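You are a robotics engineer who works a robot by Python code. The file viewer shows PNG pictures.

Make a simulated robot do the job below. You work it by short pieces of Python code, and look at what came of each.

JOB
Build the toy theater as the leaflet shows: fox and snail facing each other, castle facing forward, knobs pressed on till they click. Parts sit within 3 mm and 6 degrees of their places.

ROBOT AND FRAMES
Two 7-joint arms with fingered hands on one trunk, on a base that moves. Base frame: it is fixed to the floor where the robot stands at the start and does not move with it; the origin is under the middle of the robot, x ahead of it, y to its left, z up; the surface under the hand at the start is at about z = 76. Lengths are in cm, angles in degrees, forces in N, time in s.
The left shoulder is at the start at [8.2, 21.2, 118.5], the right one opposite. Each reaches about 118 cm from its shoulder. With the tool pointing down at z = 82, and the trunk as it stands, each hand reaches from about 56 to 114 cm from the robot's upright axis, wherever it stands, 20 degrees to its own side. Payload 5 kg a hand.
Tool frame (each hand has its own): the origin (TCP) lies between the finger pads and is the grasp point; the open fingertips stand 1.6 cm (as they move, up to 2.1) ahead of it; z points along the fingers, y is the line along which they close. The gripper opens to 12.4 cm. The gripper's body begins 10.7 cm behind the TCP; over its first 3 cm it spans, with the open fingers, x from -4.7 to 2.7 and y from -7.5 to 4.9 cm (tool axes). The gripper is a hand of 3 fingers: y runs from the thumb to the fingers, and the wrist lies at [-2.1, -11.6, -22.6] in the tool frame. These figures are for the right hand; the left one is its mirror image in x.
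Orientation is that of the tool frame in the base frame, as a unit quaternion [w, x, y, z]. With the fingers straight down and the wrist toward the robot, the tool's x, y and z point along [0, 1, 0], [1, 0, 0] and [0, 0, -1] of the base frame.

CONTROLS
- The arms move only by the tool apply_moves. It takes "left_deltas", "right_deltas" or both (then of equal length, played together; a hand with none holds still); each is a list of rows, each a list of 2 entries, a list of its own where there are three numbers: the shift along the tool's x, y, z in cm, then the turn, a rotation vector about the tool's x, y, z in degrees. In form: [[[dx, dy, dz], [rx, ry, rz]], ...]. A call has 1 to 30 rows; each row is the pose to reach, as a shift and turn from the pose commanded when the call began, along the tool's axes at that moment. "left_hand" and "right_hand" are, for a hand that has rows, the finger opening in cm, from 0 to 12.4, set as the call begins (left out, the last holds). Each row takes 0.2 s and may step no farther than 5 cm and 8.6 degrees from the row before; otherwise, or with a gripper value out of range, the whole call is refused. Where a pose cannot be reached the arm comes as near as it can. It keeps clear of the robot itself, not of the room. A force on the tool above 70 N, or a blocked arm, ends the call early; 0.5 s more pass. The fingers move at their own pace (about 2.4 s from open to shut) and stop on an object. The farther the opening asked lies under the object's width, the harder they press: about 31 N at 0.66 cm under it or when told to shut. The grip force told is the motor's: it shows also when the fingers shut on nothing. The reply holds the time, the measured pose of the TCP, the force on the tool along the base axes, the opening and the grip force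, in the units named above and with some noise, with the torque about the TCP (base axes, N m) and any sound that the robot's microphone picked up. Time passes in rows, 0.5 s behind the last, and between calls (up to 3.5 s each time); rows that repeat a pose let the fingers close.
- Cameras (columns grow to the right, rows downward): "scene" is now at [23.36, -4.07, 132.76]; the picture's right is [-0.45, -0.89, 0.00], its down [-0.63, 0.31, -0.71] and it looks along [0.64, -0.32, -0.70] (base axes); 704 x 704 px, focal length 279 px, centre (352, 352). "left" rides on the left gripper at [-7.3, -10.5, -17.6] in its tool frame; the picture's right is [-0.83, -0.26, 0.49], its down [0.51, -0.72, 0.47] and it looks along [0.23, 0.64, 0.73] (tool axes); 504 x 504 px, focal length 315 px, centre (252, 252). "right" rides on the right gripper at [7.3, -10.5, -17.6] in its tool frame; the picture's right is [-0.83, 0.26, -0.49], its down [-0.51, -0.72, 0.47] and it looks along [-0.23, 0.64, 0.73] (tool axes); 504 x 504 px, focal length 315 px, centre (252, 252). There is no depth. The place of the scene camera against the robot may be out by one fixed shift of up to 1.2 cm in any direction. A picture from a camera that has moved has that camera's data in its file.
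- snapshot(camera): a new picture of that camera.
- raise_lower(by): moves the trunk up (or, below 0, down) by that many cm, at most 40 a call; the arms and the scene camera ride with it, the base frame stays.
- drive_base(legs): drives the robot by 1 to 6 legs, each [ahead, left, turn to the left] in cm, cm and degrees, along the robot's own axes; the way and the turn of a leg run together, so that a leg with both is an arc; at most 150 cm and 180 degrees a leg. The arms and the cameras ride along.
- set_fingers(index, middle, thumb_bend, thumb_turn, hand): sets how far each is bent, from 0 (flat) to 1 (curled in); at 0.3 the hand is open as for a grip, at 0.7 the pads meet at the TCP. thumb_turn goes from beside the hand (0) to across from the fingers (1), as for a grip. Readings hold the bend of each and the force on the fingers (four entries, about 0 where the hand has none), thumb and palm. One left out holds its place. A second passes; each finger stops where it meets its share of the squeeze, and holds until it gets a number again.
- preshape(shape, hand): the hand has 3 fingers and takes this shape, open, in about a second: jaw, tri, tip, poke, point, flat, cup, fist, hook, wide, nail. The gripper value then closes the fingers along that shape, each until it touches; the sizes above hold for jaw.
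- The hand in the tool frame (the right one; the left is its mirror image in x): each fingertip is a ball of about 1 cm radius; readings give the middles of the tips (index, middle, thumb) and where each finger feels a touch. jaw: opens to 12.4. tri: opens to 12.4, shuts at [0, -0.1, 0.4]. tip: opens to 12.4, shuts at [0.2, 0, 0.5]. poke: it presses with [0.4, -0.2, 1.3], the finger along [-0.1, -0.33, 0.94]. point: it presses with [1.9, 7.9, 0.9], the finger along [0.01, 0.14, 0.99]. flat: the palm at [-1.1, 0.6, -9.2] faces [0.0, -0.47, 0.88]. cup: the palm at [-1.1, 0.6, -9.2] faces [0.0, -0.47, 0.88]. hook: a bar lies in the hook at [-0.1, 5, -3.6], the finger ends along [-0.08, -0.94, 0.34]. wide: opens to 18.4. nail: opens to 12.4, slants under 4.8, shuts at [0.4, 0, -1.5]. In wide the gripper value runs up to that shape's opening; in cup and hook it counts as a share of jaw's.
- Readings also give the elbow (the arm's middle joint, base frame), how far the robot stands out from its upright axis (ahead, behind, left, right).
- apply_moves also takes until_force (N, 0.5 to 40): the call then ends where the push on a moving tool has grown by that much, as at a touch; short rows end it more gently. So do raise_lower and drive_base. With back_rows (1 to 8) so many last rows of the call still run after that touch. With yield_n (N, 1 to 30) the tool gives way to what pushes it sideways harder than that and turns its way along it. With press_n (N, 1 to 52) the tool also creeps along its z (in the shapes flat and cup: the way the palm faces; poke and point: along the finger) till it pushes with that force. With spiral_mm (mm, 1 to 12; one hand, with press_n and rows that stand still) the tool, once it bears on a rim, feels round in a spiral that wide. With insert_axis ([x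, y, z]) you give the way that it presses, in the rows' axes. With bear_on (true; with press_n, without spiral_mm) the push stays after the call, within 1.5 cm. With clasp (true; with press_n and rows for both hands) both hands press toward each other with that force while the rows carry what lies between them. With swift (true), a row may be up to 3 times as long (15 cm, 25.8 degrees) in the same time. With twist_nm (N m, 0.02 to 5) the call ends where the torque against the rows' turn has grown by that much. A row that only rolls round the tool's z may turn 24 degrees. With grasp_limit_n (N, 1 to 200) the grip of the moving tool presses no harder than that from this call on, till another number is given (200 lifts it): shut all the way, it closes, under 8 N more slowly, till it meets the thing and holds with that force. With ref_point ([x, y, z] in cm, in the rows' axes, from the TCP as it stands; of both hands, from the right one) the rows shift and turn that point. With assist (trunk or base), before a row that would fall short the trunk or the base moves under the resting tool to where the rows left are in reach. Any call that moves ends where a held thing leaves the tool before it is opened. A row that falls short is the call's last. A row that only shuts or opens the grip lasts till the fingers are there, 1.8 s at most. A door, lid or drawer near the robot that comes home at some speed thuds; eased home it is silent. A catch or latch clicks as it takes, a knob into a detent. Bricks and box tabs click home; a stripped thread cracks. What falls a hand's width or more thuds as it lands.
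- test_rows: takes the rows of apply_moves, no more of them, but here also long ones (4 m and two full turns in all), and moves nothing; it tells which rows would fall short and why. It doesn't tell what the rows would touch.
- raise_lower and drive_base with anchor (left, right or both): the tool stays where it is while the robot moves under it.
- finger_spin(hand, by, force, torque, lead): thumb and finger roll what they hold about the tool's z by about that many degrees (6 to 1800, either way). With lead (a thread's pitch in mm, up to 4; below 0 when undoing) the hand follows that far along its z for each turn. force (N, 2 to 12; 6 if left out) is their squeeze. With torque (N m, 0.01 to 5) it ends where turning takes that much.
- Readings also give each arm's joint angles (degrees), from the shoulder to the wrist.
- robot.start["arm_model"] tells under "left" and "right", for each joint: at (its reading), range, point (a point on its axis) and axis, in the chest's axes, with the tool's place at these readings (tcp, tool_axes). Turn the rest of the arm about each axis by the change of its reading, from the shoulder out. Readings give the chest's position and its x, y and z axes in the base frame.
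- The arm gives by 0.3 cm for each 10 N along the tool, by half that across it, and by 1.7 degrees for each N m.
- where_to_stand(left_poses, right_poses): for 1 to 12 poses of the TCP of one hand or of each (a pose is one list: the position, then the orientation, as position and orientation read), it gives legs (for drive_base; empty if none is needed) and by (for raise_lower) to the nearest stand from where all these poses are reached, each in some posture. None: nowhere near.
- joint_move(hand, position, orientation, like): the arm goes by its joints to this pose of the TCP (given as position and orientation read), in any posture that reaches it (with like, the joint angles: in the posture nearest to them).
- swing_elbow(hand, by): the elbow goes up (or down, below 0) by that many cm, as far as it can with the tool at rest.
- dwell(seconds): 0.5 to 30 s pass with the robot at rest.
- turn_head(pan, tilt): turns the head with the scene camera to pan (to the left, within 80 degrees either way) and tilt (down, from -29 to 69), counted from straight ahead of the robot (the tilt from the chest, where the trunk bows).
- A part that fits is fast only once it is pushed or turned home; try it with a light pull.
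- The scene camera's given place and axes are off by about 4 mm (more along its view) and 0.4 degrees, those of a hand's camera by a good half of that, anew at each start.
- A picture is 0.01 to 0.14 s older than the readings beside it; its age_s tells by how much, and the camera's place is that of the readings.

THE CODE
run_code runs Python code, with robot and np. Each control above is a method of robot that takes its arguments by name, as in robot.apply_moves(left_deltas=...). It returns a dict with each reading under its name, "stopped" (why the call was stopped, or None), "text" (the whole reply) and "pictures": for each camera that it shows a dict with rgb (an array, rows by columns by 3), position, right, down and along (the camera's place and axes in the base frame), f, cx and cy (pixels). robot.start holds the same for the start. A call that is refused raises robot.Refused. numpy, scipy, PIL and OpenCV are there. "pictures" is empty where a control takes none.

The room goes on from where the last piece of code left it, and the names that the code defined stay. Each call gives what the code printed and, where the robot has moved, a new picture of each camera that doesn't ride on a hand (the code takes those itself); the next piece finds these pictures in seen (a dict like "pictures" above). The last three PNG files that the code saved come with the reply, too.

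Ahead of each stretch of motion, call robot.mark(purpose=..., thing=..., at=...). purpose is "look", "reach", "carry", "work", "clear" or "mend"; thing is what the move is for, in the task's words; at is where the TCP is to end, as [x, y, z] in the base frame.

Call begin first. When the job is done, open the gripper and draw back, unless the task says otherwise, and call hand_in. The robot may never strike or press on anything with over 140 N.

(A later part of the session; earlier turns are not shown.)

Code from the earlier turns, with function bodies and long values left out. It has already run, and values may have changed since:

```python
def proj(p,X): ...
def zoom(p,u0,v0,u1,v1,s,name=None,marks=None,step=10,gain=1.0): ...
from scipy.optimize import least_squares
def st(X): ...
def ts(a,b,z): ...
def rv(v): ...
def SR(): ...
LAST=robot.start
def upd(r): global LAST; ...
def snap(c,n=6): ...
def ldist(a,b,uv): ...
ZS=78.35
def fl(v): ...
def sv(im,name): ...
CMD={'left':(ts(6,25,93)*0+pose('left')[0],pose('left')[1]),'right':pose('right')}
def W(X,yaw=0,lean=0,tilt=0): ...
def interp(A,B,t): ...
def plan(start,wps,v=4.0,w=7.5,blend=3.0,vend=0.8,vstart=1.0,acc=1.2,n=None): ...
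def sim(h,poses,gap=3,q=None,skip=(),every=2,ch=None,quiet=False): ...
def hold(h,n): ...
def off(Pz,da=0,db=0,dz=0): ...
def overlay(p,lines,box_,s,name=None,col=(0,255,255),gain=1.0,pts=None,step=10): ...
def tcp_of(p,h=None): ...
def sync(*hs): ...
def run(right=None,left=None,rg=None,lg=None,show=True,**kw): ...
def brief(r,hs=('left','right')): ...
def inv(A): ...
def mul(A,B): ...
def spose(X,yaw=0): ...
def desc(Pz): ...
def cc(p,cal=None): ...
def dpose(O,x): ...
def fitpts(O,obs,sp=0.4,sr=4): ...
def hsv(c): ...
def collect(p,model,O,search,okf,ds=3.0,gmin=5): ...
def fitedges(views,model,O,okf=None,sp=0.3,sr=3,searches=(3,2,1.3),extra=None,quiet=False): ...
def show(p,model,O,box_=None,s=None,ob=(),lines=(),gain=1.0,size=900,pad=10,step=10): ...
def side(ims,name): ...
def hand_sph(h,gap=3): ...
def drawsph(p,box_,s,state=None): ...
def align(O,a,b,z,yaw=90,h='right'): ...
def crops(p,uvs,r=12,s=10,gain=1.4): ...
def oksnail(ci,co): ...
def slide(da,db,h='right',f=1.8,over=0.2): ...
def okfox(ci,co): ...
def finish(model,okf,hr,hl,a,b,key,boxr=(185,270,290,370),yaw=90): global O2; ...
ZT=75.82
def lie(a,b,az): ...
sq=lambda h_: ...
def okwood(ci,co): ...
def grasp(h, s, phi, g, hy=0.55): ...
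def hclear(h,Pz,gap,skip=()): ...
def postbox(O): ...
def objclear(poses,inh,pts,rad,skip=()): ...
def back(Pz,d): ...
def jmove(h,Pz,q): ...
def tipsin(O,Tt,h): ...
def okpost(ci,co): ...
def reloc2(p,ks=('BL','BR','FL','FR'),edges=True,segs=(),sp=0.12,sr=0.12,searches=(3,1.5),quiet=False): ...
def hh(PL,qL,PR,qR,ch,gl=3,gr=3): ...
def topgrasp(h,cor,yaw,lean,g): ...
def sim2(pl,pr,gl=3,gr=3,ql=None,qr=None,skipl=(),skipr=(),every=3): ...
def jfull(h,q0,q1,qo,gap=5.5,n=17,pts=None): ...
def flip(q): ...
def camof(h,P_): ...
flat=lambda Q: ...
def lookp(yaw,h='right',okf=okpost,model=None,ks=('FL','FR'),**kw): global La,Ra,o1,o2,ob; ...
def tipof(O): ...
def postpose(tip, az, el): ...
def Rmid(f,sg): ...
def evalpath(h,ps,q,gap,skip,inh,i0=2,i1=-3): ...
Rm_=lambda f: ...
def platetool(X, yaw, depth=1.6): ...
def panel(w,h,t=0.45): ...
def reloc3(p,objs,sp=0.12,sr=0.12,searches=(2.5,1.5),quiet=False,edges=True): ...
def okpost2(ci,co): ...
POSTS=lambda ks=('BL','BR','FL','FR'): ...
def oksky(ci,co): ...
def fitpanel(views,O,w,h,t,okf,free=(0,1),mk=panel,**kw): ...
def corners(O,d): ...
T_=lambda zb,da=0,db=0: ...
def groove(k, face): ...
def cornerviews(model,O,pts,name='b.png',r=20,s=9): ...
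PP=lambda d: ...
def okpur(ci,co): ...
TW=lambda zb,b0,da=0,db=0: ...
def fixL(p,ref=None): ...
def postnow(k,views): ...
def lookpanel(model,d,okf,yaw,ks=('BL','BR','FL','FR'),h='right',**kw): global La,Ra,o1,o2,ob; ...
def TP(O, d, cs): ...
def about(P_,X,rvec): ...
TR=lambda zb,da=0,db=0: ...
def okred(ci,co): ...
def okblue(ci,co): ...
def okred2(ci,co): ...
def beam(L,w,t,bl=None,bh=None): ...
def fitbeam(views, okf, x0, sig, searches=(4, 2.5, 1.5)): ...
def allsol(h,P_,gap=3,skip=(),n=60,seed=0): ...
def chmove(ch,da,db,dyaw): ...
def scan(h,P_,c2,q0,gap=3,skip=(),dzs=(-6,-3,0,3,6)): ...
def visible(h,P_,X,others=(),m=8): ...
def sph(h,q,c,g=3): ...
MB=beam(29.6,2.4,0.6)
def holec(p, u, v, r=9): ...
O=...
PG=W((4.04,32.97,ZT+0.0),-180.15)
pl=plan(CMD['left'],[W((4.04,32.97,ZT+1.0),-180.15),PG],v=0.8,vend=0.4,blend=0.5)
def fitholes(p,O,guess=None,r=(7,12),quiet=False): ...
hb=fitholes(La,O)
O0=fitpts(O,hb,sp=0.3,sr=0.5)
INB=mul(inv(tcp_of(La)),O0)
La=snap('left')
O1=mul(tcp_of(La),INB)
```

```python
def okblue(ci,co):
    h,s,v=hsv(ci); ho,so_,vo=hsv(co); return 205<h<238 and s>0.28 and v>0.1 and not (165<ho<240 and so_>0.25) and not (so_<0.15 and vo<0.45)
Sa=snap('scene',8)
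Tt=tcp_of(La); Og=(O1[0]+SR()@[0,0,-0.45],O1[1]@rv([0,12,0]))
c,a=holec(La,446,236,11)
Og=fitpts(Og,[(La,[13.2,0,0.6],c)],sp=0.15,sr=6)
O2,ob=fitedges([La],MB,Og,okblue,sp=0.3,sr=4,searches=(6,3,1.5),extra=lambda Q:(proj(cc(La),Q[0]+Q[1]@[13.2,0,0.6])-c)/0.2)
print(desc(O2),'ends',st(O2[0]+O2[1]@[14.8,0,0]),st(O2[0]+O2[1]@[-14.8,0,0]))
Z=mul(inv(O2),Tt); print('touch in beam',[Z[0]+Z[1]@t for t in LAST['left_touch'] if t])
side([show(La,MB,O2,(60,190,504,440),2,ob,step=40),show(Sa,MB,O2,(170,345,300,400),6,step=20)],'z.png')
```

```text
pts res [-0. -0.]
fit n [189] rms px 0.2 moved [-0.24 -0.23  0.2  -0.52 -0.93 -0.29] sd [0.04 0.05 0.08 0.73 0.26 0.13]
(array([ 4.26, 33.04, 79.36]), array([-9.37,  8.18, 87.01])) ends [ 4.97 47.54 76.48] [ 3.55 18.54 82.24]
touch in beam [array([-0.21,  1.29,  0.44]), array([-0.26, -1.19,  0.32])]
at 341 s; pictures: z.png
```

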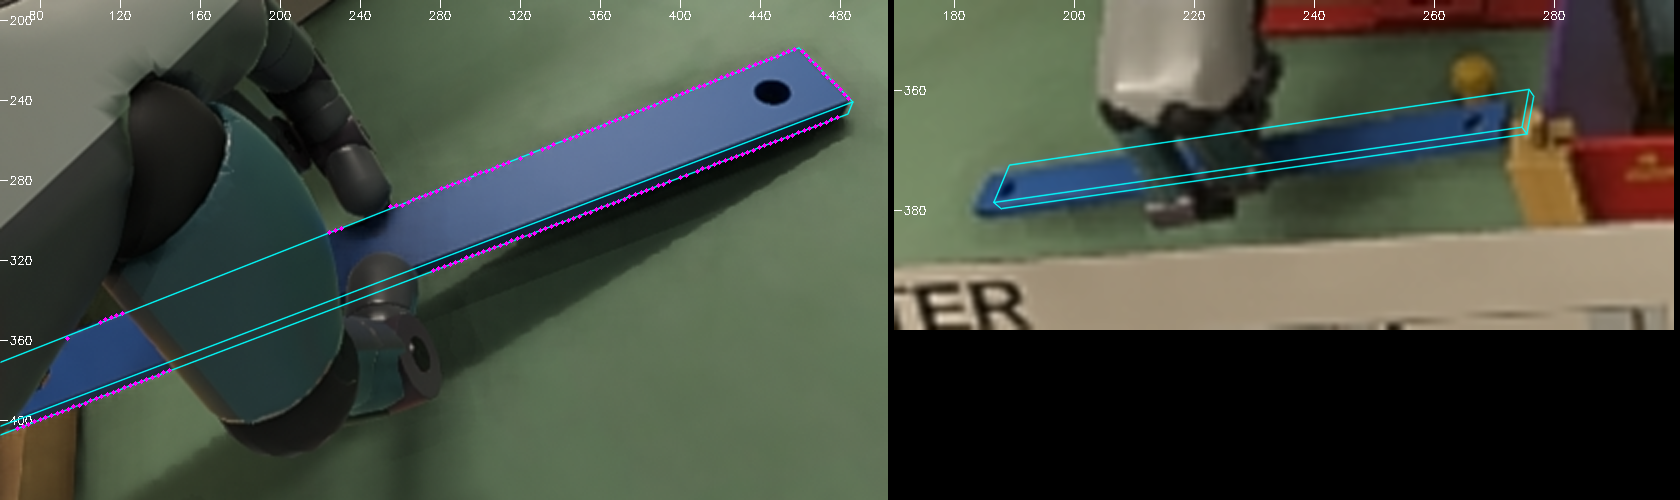

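```python
Lb=snap('left'); c2_,a=holec(Lb,446,236,11); print(c,c2_)
O3,ob=fitedges([Lb],MB,O2,okblue,sp=0.3,sr=4,searches=(6,3,1.5),extra=lambda Q:(proj(cc(Lb),Q[0]+Q[1]@[13.2,0,0.6])-c2_)/0.2)
print(desc(O3),'ends',st(O3[0]+O3[1]@[14.8,0,0]),st(O3[0]+O3[1]@[-14.8,0,0]))
side([zoom(Lb,400,190,504,290,7,step=20,gain=1.4),zoom(Lb,30,330,170,430,6,step=20,gain=1.6)],'z.png')
```

```text
[446.26 236.25] [446.26 236.25]
fit n [194] rms px 0.19 moved [-0.01 -0.05  0.08 -0.43  0.27  0.14] sd [0.04 0.05 0.08 0.74 0.22 0.12]
(array([ 4.31, 33.04, 79.44]), array([-9.91,  8.08, 87.17])) ends [ 4.98 47.53 76.49] [ 3.64 18.55 82.39]
at 341 s; pictures: z.png
```

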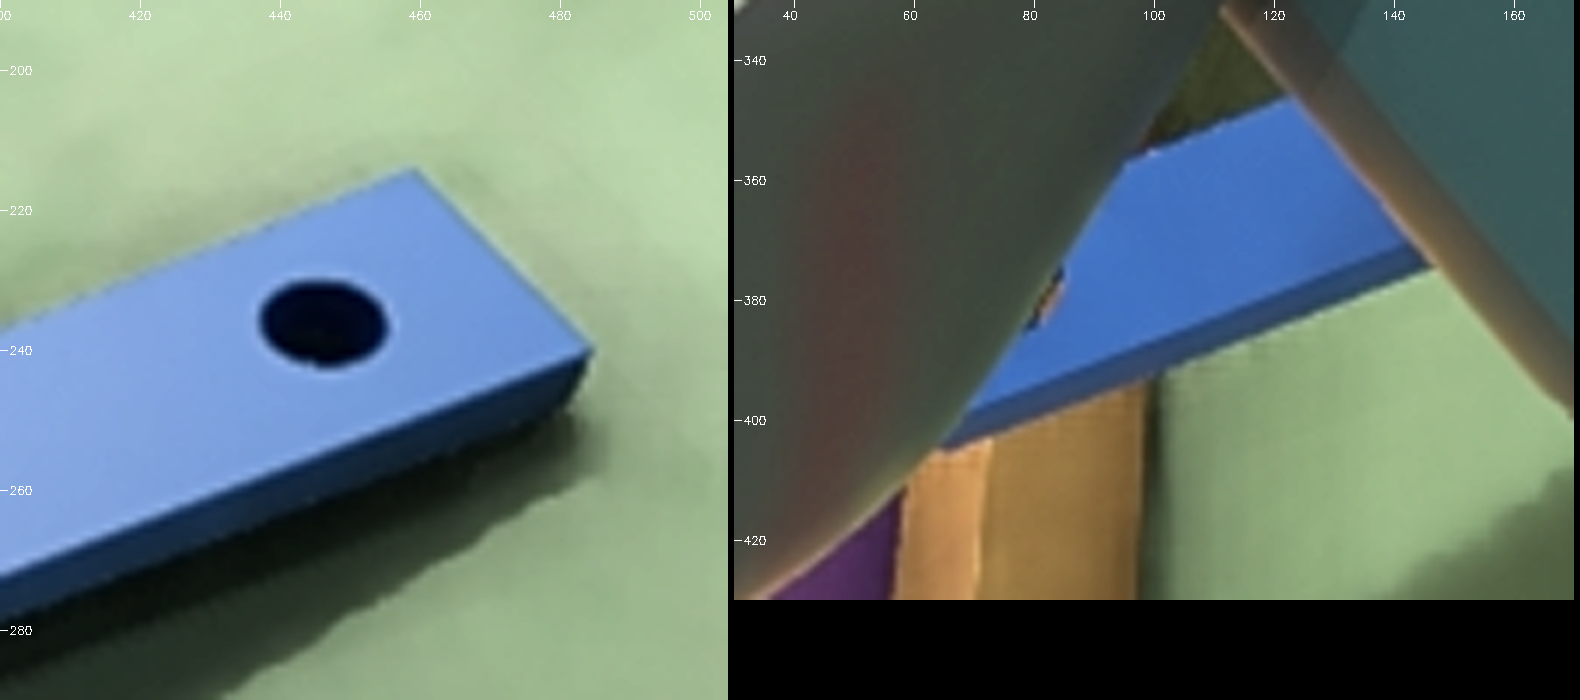

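```python
ln=[[ts(-10,15,ZS),ts(10,15,ZS)],[ts(-10,15,ZT),ts(10,15,ZT)],[ts(-7,13.45,ZS),ts(7,13.45,ZS)],[ts(7,14.4,ZS),ts(9.4,14.4,ZS)],[ts(7,14.4,ZS),ts(7,14.4,90)]]
overlay(Lb,ln,(0,380,140,504),7,'z.png',gain=1.5,step=20);
```

```text
at 341 s; pictures: z.png
```

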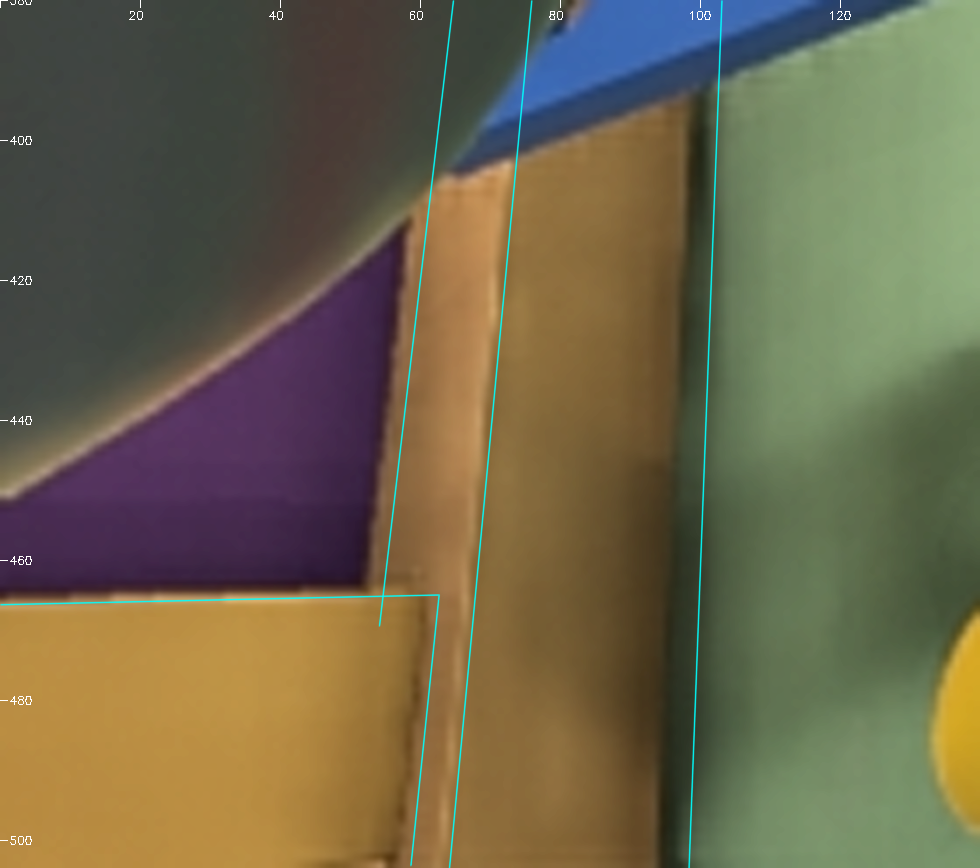

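```python
P0=CMD['left']
pl=plan(P0,[off(P0,0,-4.4,-0.5),off(P0,0,-4.4,-2.05)],v=0.9,vstart=0.4,vend=0.3,blend=0.8); print(len(pl))
robot.mark(purpose='mend',thing='blue beam',at=fl(pl[-1][0]))
r=run(left=pl)
La=snap('left'); Sa=snap('scene'); side([La['rgb'],zoom(La,40,340,160,460,5,step=20,gain=1.4),zoom(Sa,180,340,300,400,5,step=20)],'z.png')
```

```text
7
left at [ 4.   28.69 77.36] err [0.06 0.09 0.32] rot [ 0.09 -0.09  0.1 ]
t 343.3 stopped: None
  left F [-0.31  1.06 13.7 ] T [-0.01 -0.01  0.  ] gap 1.77 grip 4.3 [9.9, 0.0, 0.0, 0.1, 11.0, 0.0] tips [[-0.58, 1.67, -1.51], [1.36, -0.45, -6.88], [-0.29, -2.13, -1.77]] touch [[-0.12, 1.03, -0.81], None, [0.06, -1.39, -0.82]]
     q [92.5, 24.9, -122.7, 51.3, -59.1, 89.4, 19.1] [(-0.4, 'blue'), (6.1, 'wall')]
at 343 s; pictures: scene, z.png
```

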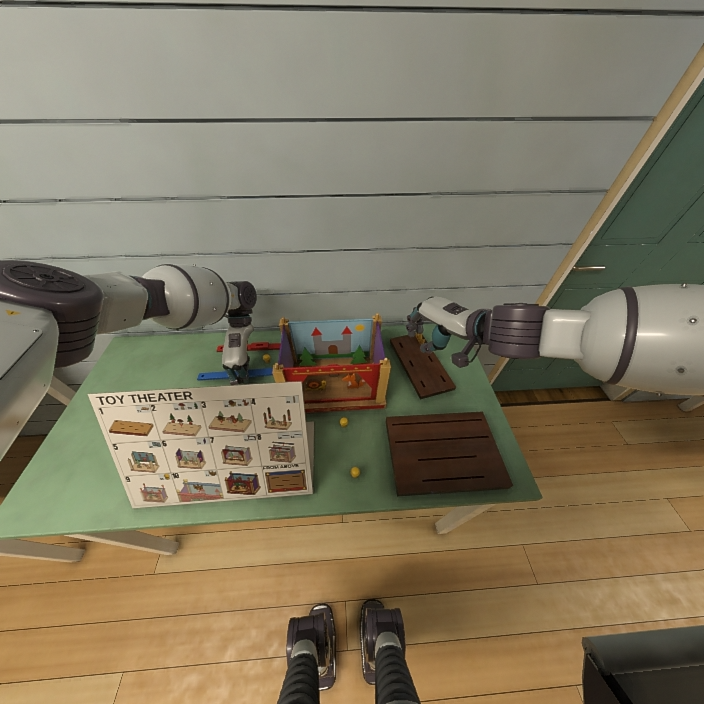

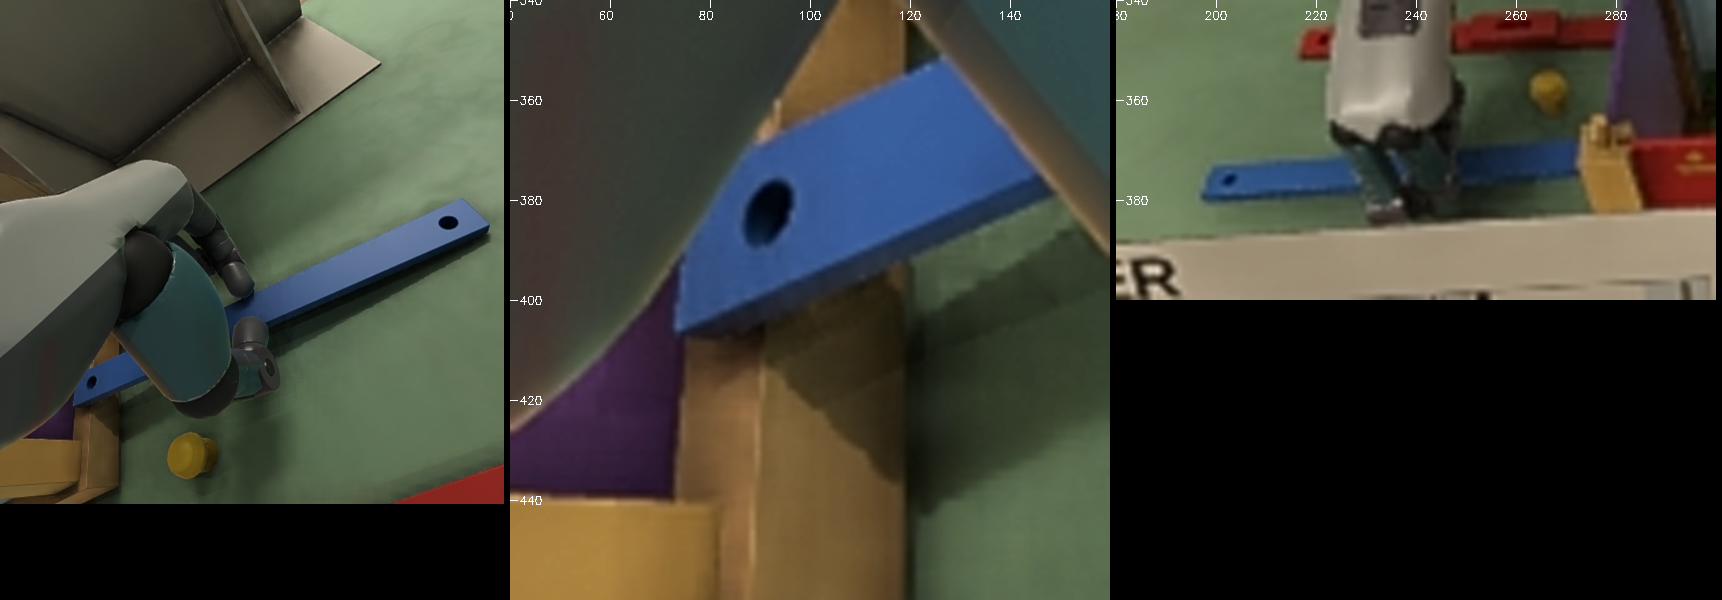

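```python
Og=(ts(4.2,28.7,77.3),spose((0,0,0),89)[1]@rv([0,5.7,0]))
hb=fitholes(La,Og); print([h[2] for h in hb]); Og=fitpts(Og,hb,sp=0.3,sr=0.5)
O4,ob=fitedges([La],MB,Og,okblue,sp=0.3,sr=1,searches=(3,2),extra=lambda Q:np.ravel([(proj(cc(La),Q[0]+Q[1]@X)-c)/0.1 for _,X,c in hb]))
print(desc(O4),'ends',st(O4[0]+O4[1]@[14.8,0,0]),st(O4[0]+O4[1]@[-14.8,0,0]),'pitch',np.degrees(np.arcsin(O4[1][2,0])))
side([show(La,MB,O4,(60,350,150,420),8,ob),show(La,MB,O4,(420,185,504,255),8,ob)],'z.png')
P0=CMD['left']
pl=[off(P0,0,0,z) for z in (0.15,0.2,0.8,1.8,2.8,3.4)]
r=run(left=pl,lg=3.8)
r=upd(robot.preshape(shape='jaw',hand='left')); brief(r,('left',)); sync('left')
La=snap('left'); sv(La['rgb'],'z2.png')
```

```text
code202:8: RuntimeWarning: invalid value encountered in scalar divide
  yy,xx=np.mgrid[:2*r+1,:2*r+1]; return np.array([u0+(w*xx).sum()/w.sum()+0.5,v0+(w*yy).sum()/w.sum()+0.5]),w.sum()
[array([448.51, 222.8 ]), array([nan, nan])]
Traceback (most recent call last):
  File "code211", line 2, in <module>
    hb=fitholes(La,Og); print([h[2] for h in hb]); Og=fitpts(Og,hb,sp=0.3,sr=0.5)
                                                      ~~~~~~^^^^^^^^^^^^^^^^^^^^^
  File "code43", line 7, in fitpts
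    so=least_squares(res,np.zeros(6)); print('pts res',np.round(so.fun[:-6]*0.5,1)); return dpose(O,so.x)
ValueError: Residuals are not finite in the initial point.
at 343 s; pictures: none, as the robot has not moved
```

```python
hb=[(La,np.array([13.2,0,0.6]),holec(La,448,222,14)[0]),(La,np.array([-13.2,0,0.6]),holec(La,91,382,9)[0])]; print([h[2] for h in hb]); Og=fitpts(Og,hb,sp=0.3,sr=1)
O4,ob=fitedges([La],MB,Og,okblue,sp=0.3,sr=1,searches=(3,2),extra=lambda Q:np.ravel([(proj(cc(La),Q[0]+Q[1]@X)-c)/0.1 for _,X,c in hb]))
print(desc(O4),'ends',st(O4[0]+O4[1]@[14.8,0,0]),st(O4[0]+O4[1]@[-14.8,0,0]),'pitch',np.degrees(np.arcsin(O4[1][2,0])))
side([show(La,MB,O4,(60,350,150,420),8,ob),show(La,MB,O4,(420,185,504,255),8,ob)],'z.png')
Lq=La
P0=CMD['left']
pl=[off(P0,0,0,z) for z in (0.05,0.15,0.8,1.8,2.8,3.4)]
r=run(left=pl,lg=3.8)
r=upd(robot.preshape(shape='jaw',hand='left')); brief(r,('left',)); sync('left')
La=snap('left'); sv(La['rgb'],'z2.png')
```

```text
[array([448.51, 222.8 ]), array([ 91.7 , 382.44])]
pts res [-0.  -0.   0.   0.1]
fit n [190] rms px 0.33 moved [-0.24 -0.14  0.17 -0.73 -1.74 -1.11] sd [0.02 0.01 0.02 0.48 0.18 0.12]
(array([ 4.25, 28.75, 77.59]), array([-4.12,  2.81, 86.59])) ends [ 5.12 43.48 76.45] [ 3.37 14.02 78.73] pitch -4.416061765913366
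left at [ 4.02 28.57 80.25] err [ 0.02 -0.12 -0.51] rot [-0.1   0.08 -0.13]
t 346.9 stopped: None
  left F [-0.51  0.68  0.2 ] T [-0.03 -0.03 -0.03] gap 3.88 grip 0.0 [0.1, 0.1, 0.1, 0.0, 0.1, 0.1] tips [[-0.4, 2.87, -1.45], [1.29, -0.44, -5.68], [-0.32, -2.94, -1.75]] touch None
     q [95.3, 26.8, -122.3, 55.4, -59.3, 90.5, 21.1] [(2.7, 'blue'), (5.9, 'wall')]
t 347.8 stopped: None
  left F [0.77 0.22 0.3 ] T [-0.01 -0.02  0.03] gap 11.72 grip 0.2 [0.0, 0.0, 0.0, 0.0, 0.1, 0.1] tips [[-0.81, 6.82, 0.61], [1.58, 6.79, 0.48], [-0.08, -7.17, 0.18]] touch None
     q [95.2, 26.8, -122.3, 55.4, -59.2, 90.5, 21.1] [(2.9, 'table'), (6.0, 'wall')]
at 348 s; pictures: scene, z.png, z2.png
```

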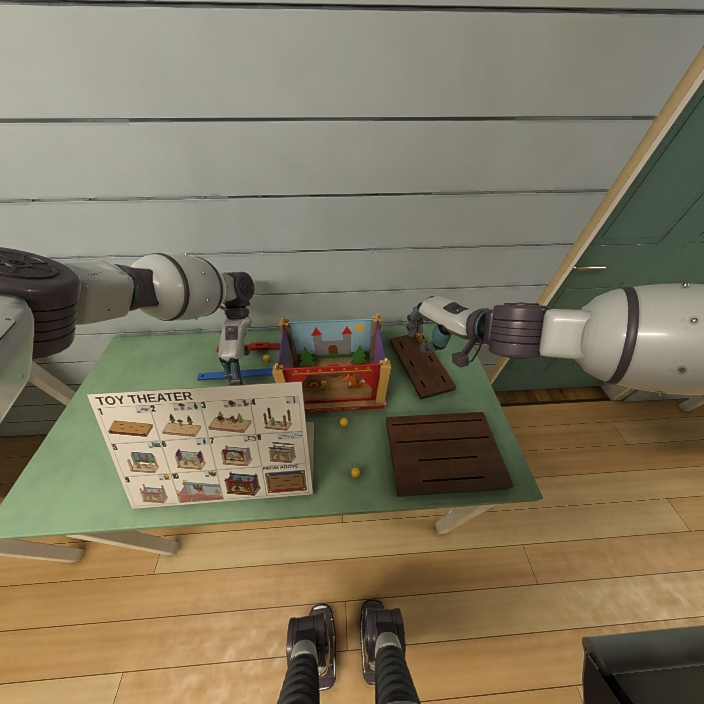

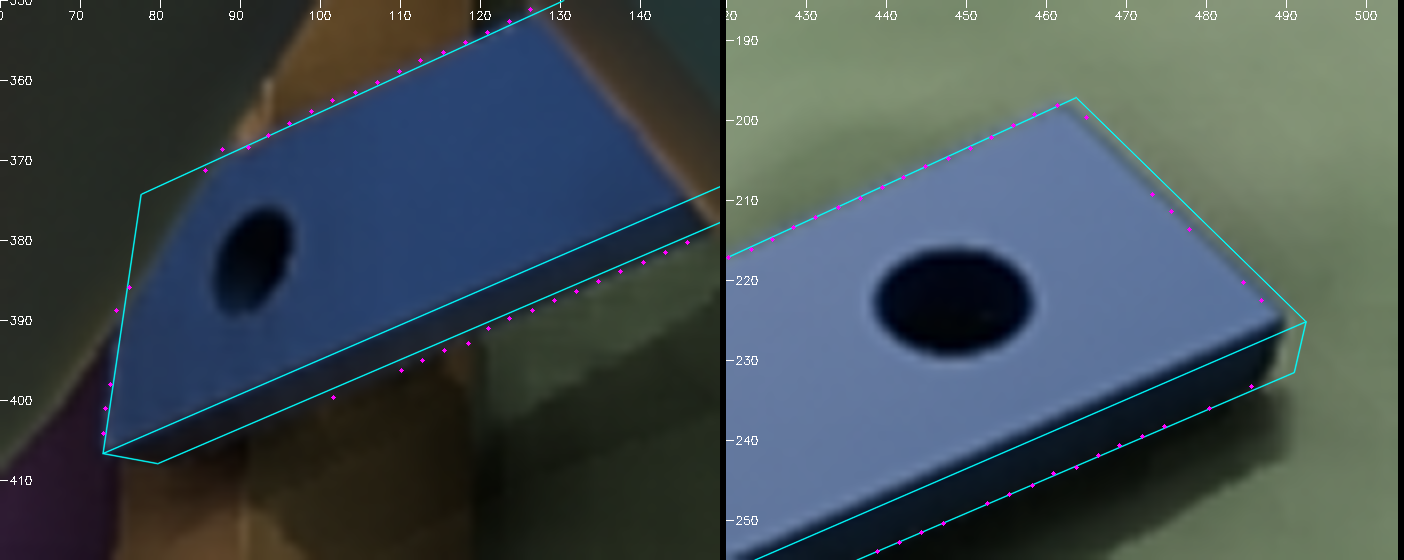

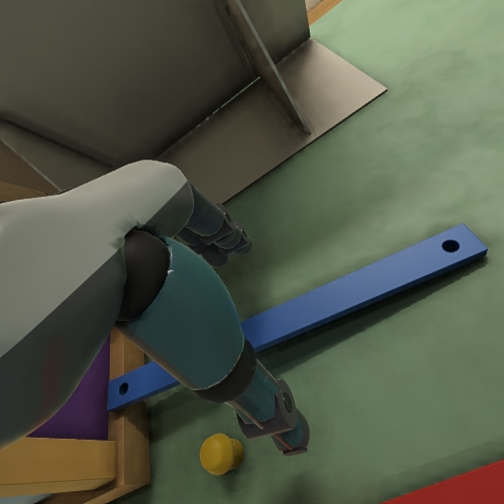

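```python
pcA=cc(La)
hA=[holec(La,450,246,12)[0],holec(La,124,388,8)[0]]; hQ=[h[2] for h in hb]
def fitbeam6(views,holes,O,dims,sd=(0.2,0.1,0.3),extra=None,okf=okblue,searches=(3,2),blk=(),sp=0.4,sr=3):
    x=np.r_[np.zeros(6),dims]; x0=x.copy(); pcs={id(p):cc(p) for p in views}
    def mk(x): return beam(*x[6:9],*blk),dpose(O,x[:6])
    for s in searches:
        m,Q=mk(x); V=np.vstack([np.vstack([pr['V0'],pr['V1']]) for pr in m]); ob=sum([collect(p,m,Q,s,okf) for p in views],[])
        ia=np.array([np.argmin(np.linalg.norm(V-o[1],axis=1)) for o in ob]); ib=np.array([np.argmin(np.linalg.norm(V-o[2],axis=1)) for o in ob])
        G=[(pcs[id(p)],np.array([i for i,o in enumerate(ob) if o[0] is p])) for p in views if any(o[0] is p for o in ob)]
        UV=np.array([o[3] for o in ob]); w=np.array([o[4] for o in ob])
        def res(x):
            m,Q=mk(x); V=np.vstack([np.vstack([pr['V0'],pr['V1']]) for pr in m])@Q[1].T+Q[0]
            r=np.concatenate([ldist(proj(pc,V[ia[I]]),proj(pc,V[ib[I]]),UV[I])*w[I]/0.4 for pc,I in G])
            rh=[(proj(pcs[id(p)],Q[0]+Q[1]@[s_*13.2,0,x[8]])-c)/0.1 for p,s_,c in holes]
            return np.concatenate([np.sign(r)*np.sqrt(2*np.log1p(r*r/2))]+rh+[(x-x0)/np.r_[[sp]*3,[sr]*3,sd]]+([extra(Q)] if extra else []))
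        so=least_squares(res,x); x=so.x
    m,Q=mk(x); print('n',[len(g[1]) for g in G],'rms',round(0.4*np.std(so.fun[:len(ob)]),2),'holes',np.round(0.1*so.fun[len(ob):len(ob)+2*len(holes)],2),'dims',x[6:],'sd',np.sqrt(np.diag(np.linalg.inv(so.jac.T@so.jac))))
    print('  centre',st(Q[0]),'holes(under)',st(Q[0]+Q[1]@[13.2,0,0]),st(Q[0]+Q[1]@[-13.2,0,0]),'pitch',round(np.degrees(np.arcsin(Q[1][2,0])),2),'roll',round(np.degrees(np.arcsin(Q[1][2,1])),2))
    return m,Q,ob
Og=(O4[0]-[0,0,0.3],O4[1]@rv([0,1.2,0]))
m_,O5,ob=fitbeam6([La],[(La,1,hA[0]),(La,-1,hA[1])],Og,(29.5,2.4,0.8),extra=lambda Q:np.r_[Q[1][2,1]/0.005,(Q[1][2,0]+0.1)/0.003])
side([show(La,m_,O5,(100,360,170,420),9,ob),show(La,m_,O5,(420,215,504,275),9,ob)],'z.png')
```

```text
n [192] rms 0.2 holes [-0.01  0.07 -0.1  -0.07] dims [29.51  2.34  0.85] sd [0.02 0.01 0.03 0.28 0.13 0.07 0.02 0.02 0.03]
  centre [ 4.15 28.81 77.16] holes(under) [ 4.73 41.93 75.78] [ 3.58 15.7  78.53] pitch -5.97 roll -0.02
at 348 s; pictures: z.png
```

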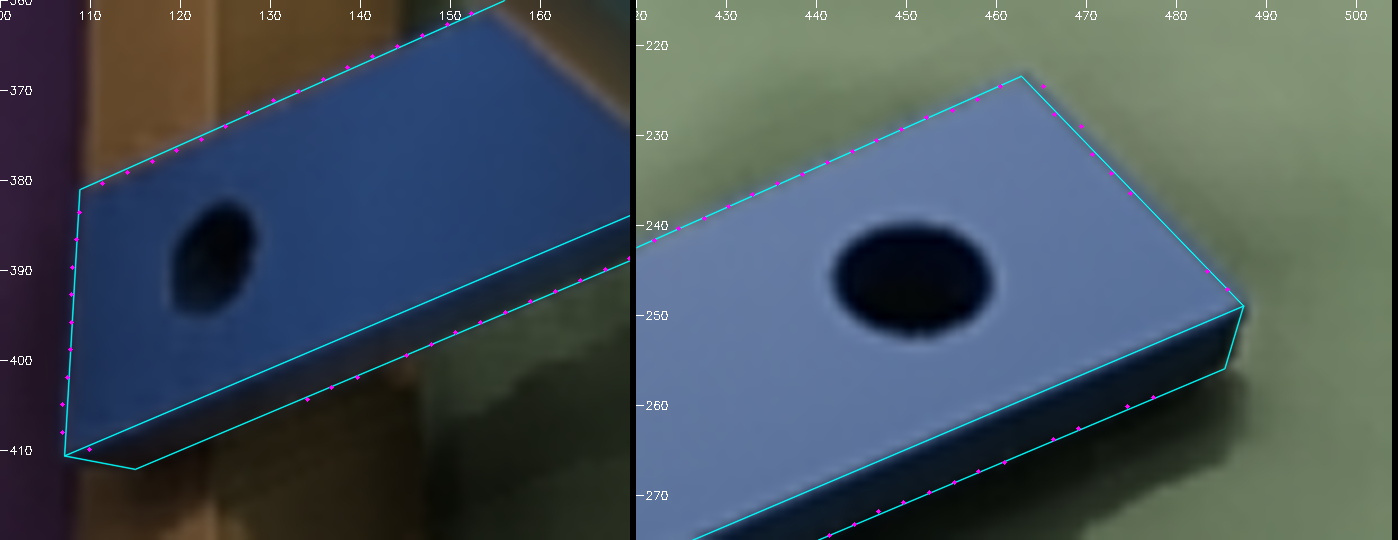

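```python
TB=0.8; MB=beam(29.55,2.38,TB)
Og=(O5[0]+[0,0,0.18],O5[1]); Rt=Og[1]@np.diag([-1.,1,-1]); PG=(Og[0]+Og[1]@[0,0,0.4]-Rt@np.array([0.2,-0.15,0.42]),Rt); print(desc(PG))
pl=plan(CMD['left'],[PG],v=0.8,w=2.5,vend=0.3,vstart=0.6); print(len(pl))
sim('left',pl,gap=6,skip=('table','blue'),quiet=True)
robot.mark(purpose='reach',thing='blue beam',at=fl(PG[0]))
r=run(left=pl+[pl[-1]]*(11-len(pl)),lg=0,grasp_limit_n=14)
La=snap('left'); side([La['rgb'],zoom(La,180,230,330,400,4,step=20,gain=1.4)],'z.png')
```

```text
(array([ 4.02, 29.1 , 78.13]), array([ 121.4 , -126.86,    6.36]))
3
sim left 3 rows hand (4.5, 'kA', 0) arm (6.1, 'wall', 0) err 0.0 margin 25 q [  93.   28. -121.   53.  -58.   90.   13.]
left at [ 4.17 29.13 78.11] err [ 0.15  0.02 -0.02] rot [0.12 0.03 0.16]
t 350.6 stopped: None
  left F [ 0.05 -0.03  0.14] T [-0.01  0.02  0.01] gap 7.36 grip 0.2 [0.0, 0.1, 0.1, 0.0, 0.0, 0.0] tips [[-0.84, 6.48, 0.58], [1.55, 3.16, 0.52], [0.04, -4.19, 0.42]] touch None
     q [92.5, 27.4, -120.3, 52.2, -58.3, 90.1, 13.4] [(0.7, 'table'), (6.2, 'wall')]
at 352 s; pictures: scene, z.png
```

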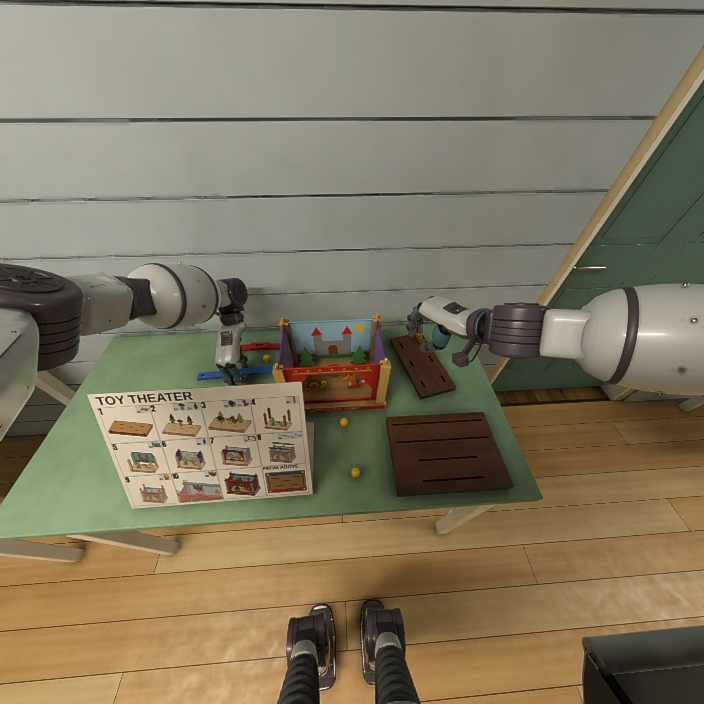

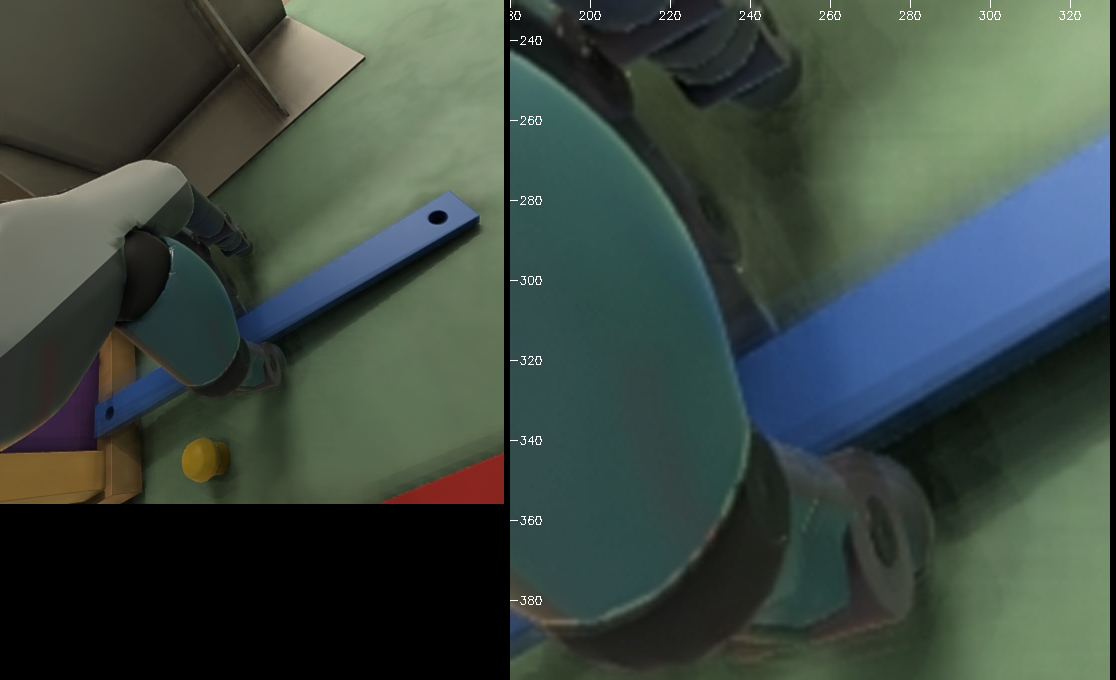

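```python
print(r['text'])
La=snap('left')
r2=robot.snapshot(camera='left'); print(r2['text'])
side([La['rgb'],zoom(La,180,230,330,400,4,step=20,gain=1.4)],'z.png')
```

```text
t: 350.6
left_position: [98.27, -3.78, 78.12]
left_orientation: [-0.042, -0.583, 0.811, -0.029]
left_contact_force: [0.7, -0.3, 0.4]
left_mean force: [0.04, -0.04, 0.14]
left_ft_torque: [0.0, 0.02, 0.01]
left_finger_gap: 7.36
left_grasp_force: 0.2
left_shape: jaw
left_bend: [0.33, 0.56, 0.48, 1.0]
left_finger forces: [0.0, 0.1, 0.1, 0.0, 0.0, 0.0]
left_fingertips: [[-0.84, 6.48, 0.58], [1.55, 3.16, 0.52], [0.04, -4.19, 0.42]]
left_joint angles: [92.5, 27.4, -120.3, 52.2, -58.3, 90.1, 13.4]
left_elbow: [78.4, 13.53, 124.57]
right_position: [76.01, -50.55, 100.05]
right_orientation: [0.102, 0.651, 0.744, 0.115]
right_contact_force: [0.0, 0.1, 0.0]
right_mean force: [0.01, 0.02, -0.06]
right_ft_torque: [-0.01, 0.0, -0.01]
right_finger_gap: 2.64
right_grasp_force: 0.0
right_shape: jaw
right_bend: [0.62, 0.62, 0.62, 1.0]
right_finger forces: [0.0, 0.0, 0.0, 0.0, 0.0, 0.0]
right_fingertips: [[0.89, 2.22, 0.46], [-1.68, 2.28, 0.44], [0.01, -2.38, 0.43]]
right_joint angles: [102.8, 70.2, -113.5, 127.8, 18.9, -36.1, 72.5]
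right_elbow: [26.48, -81.28, 133.32]
left joints allow a turn about the tool's z of: [230.0, -320.0]
trunk travel left (down, up): [-53.3, 3.1]
robot x, y, heading: [23.47, -12.66, -16.5]
stands out: [87.4, 26.0, 49.5, 73.7]
chest position: [24.17, -12.8, 135.36]
chest axes: [[0.9326, -0.2719, -0.2375], [0.2799, 0.96, 0.0], [0.228, -0.0665, 0.9714]]
head pan, tilt: [-4.1, 49.9]
taken
at 352 s; pictures: z.png
```

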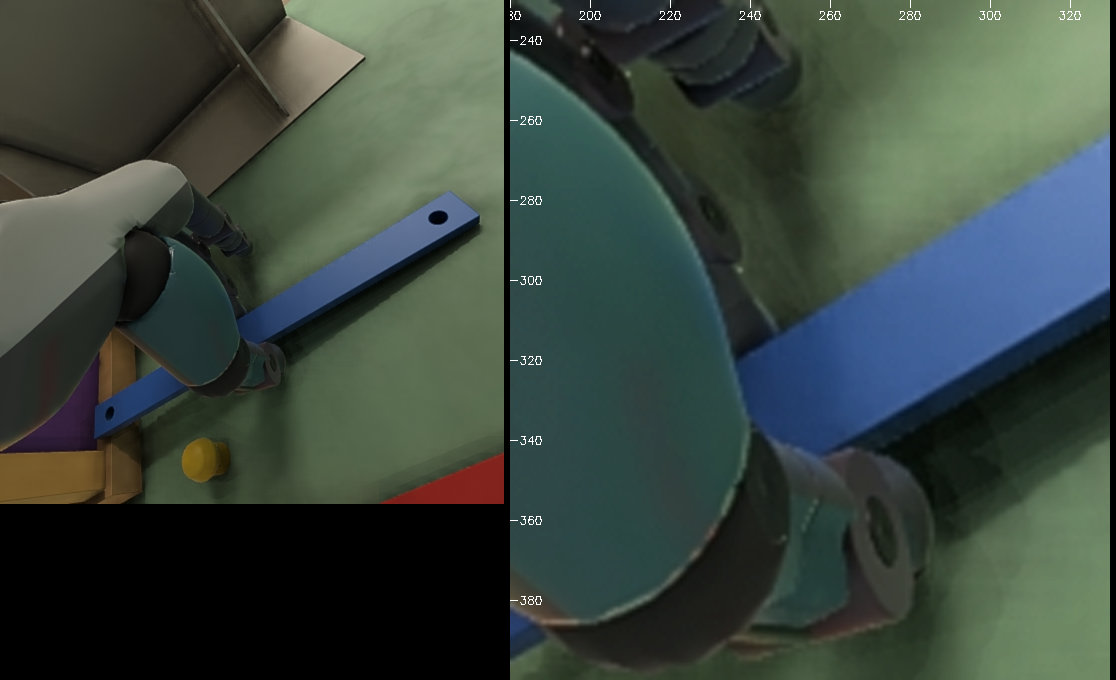

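```python
r=upd(robot.dwell(seconds=0.5)); brief(r,('left',)); print(r['left_bend'])
hA=[holec(La,438,217,12)[0],holec(La,110,412,8)[0]]
m_,O6,ob=fitbeam6([La],[(La,1,hA[0]),(La,-1,hA[1])],(O5[0]+SR()@[0.5,0,0],O5[1]),(29.55,2.38,0.8),sd=(.03,.02,.02),searches=(4,2),extra=lambda Q:np.r_[Q[1][2,1]/0.02,(Q[1][2,0]+0.1)/0.006])
print(tipsin(O6,tcp_of(La),'left'))
```

```text
t 352.5 stopped: None
  left F [-0.3  -0.36  0.01] T [-0.04  0.03 -0.06] gap 4.94 grip 14.2 [0.0, 6.4, 0.0, 0.1, 5.9, 0.0] tips [[-0.76, 5.95, 0.65], [1.57, 1.04, 0.52], [-0.11, -2.68, 0.22]] touch [None, [1.53, 0.39, 0.55], [0.02, -1.83, 0.33]]
     q [92.5, 27.4, -120.3, 52.2, -58.3, 90.1, 13.4] [(0.7, 'table'), (6.2, 'wall')]
[0.36, 0.69, 0.58, 1.0]
n [215] rms 0.19 holes [-0.01  0.09 -0.04  0.  ] dims [29.53  2.37  0.8 ] sd [0.02 0.01 0.02 0.5  0.14 0.08 0.02 0.01 0.01]
  centre [ 5.02 28.87 77.18] holes(under) [ 5.01 41.99 75.77] [ 5.04 15.75 78.59] pitch -6.13 roll -0.61
[[ 1.17  6.77  0.41]
 [-1.36  1.96  0.46]
 [ 0.16 -1.83  0.71]]
at 352 s; pictures: scene
```

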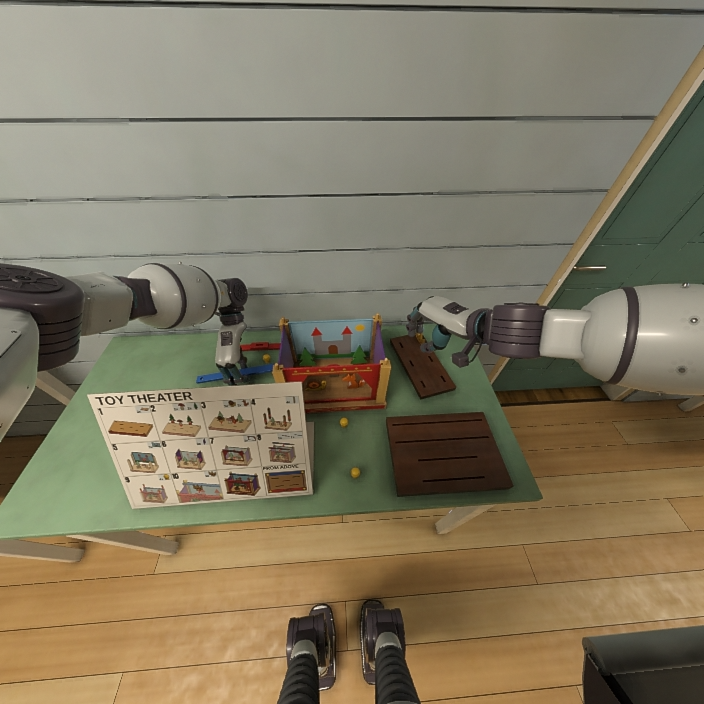

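```python
La=snap('left'); side([La['rgb'],zoom(La,180,230,330,400,4,step=20,gain=1.4),zoom(La,70,380,170,480,6,step=20,gain=1.4)],'z.png')
```

```text
at 352 s; pictures: z.png
```

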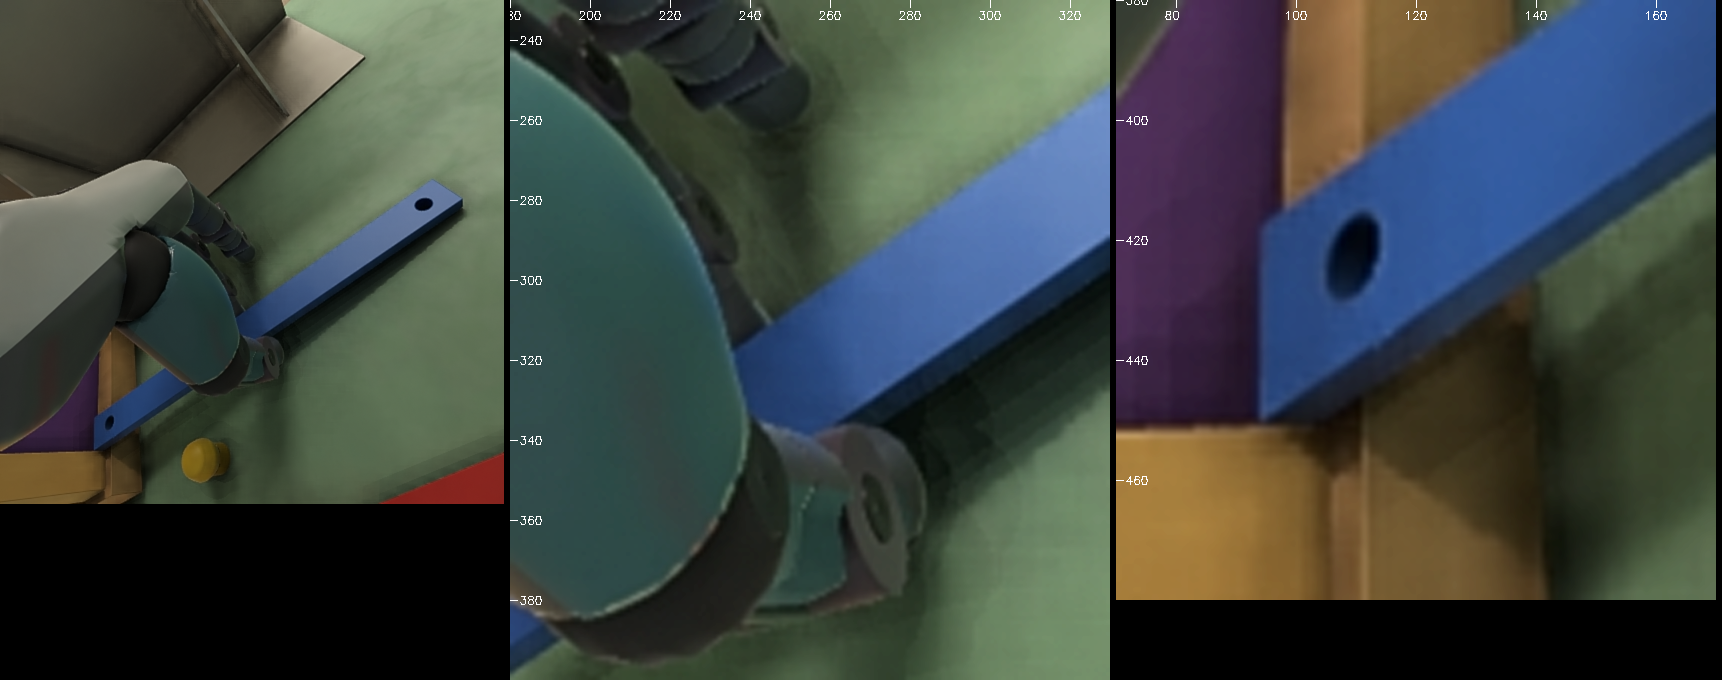

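```python
robot.mark(purpose='mend',thing='blue beam',at=fl(PG[0]))
P1=about(off(PG,0.45,0,0.1),st(PG[0]),[0,0,3])
r=run(left=[interp(CMD['left'],P1,0.5),P1,P1,P1],lg=4.8)
print(r['left_bend'])
```

```text
left at [ 4.49 29.15 78.28] err [0.02 0.03 0.05] rot [ 0.07 -0.13 -0.38]
t 353.8 stopped: None
  left F [-0.71  0.06 -0.03] T [-0.02  0.04 -0.14] gap 4.85 grip 8.6 [0.0, 7.7, 0.0, 0.0, 7.0, 0.0] tips [[-0.76, 5.95, 0.65], [1.59, 1.04, 0.57], [0.01, -2.81, 0.37]] touch [None, [1.61, 0.42, 0.5], [0.11, -2.0, 0.42]]
     q [92.2, 27.4, -119.8, 51.1, -57.3, 90.1, 14.8] [(0.8, 'table'), (5.9, 'wall')]
[0.36, 0.69, 0.58, 1.0]
at 354 s; pictures: scene
```

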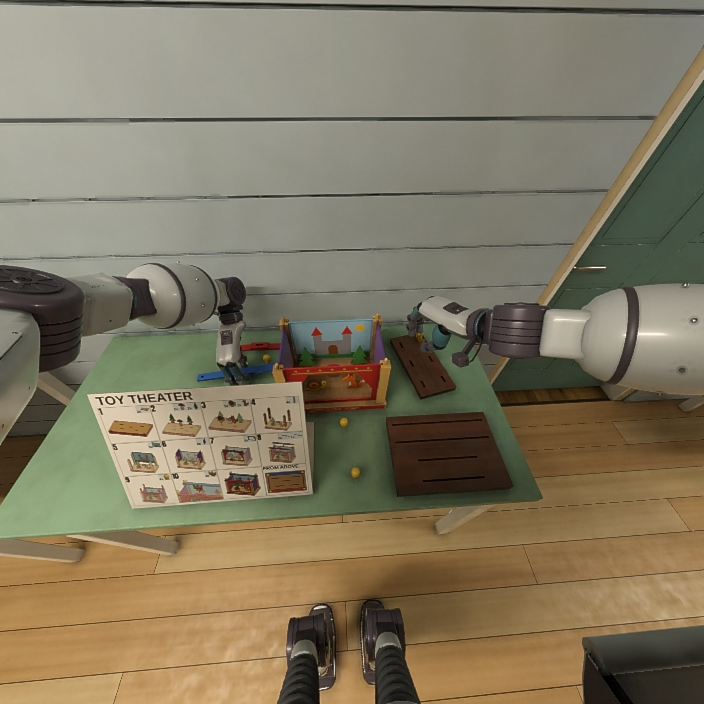

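```python
r=upd(robot.set_fingers(index=0.54,middle=0.54,thumb_bend=0.54,hand='left')); brief(r,('left',)); print(r['left_bend'],r['left_shape'])
La=snap('left'); side([La['rgb'],zoom(La,180,230,330,400,4,step=20,gain=1.4),zoom(La,70,380,170,480,6,step=20,gain=1.4)],'z.png')
```

```text
t 355.3 stopped: None
  left F [-0.07 -0.05 -0.09] T [-0.01 -0.    0.02] gap 6.74 grip 0.1 [0.0, 0.0, 0.1, 0.1, 0.0, 0.0] tips [[-0.94, 4.55, 0.8], [1.59, 2.56, 0.44], [0.17, -3.56, 0.3]] touch None
     q [92.2, 27.4, -119.8, 51.1, -57.2, 90.0, 14.9] [(0.7, 'table'), (5.9, 'wall')]
[0.45, 0.6, 0.53, 1.0] fingers
at 355 s; pictures: scene, z.png
```

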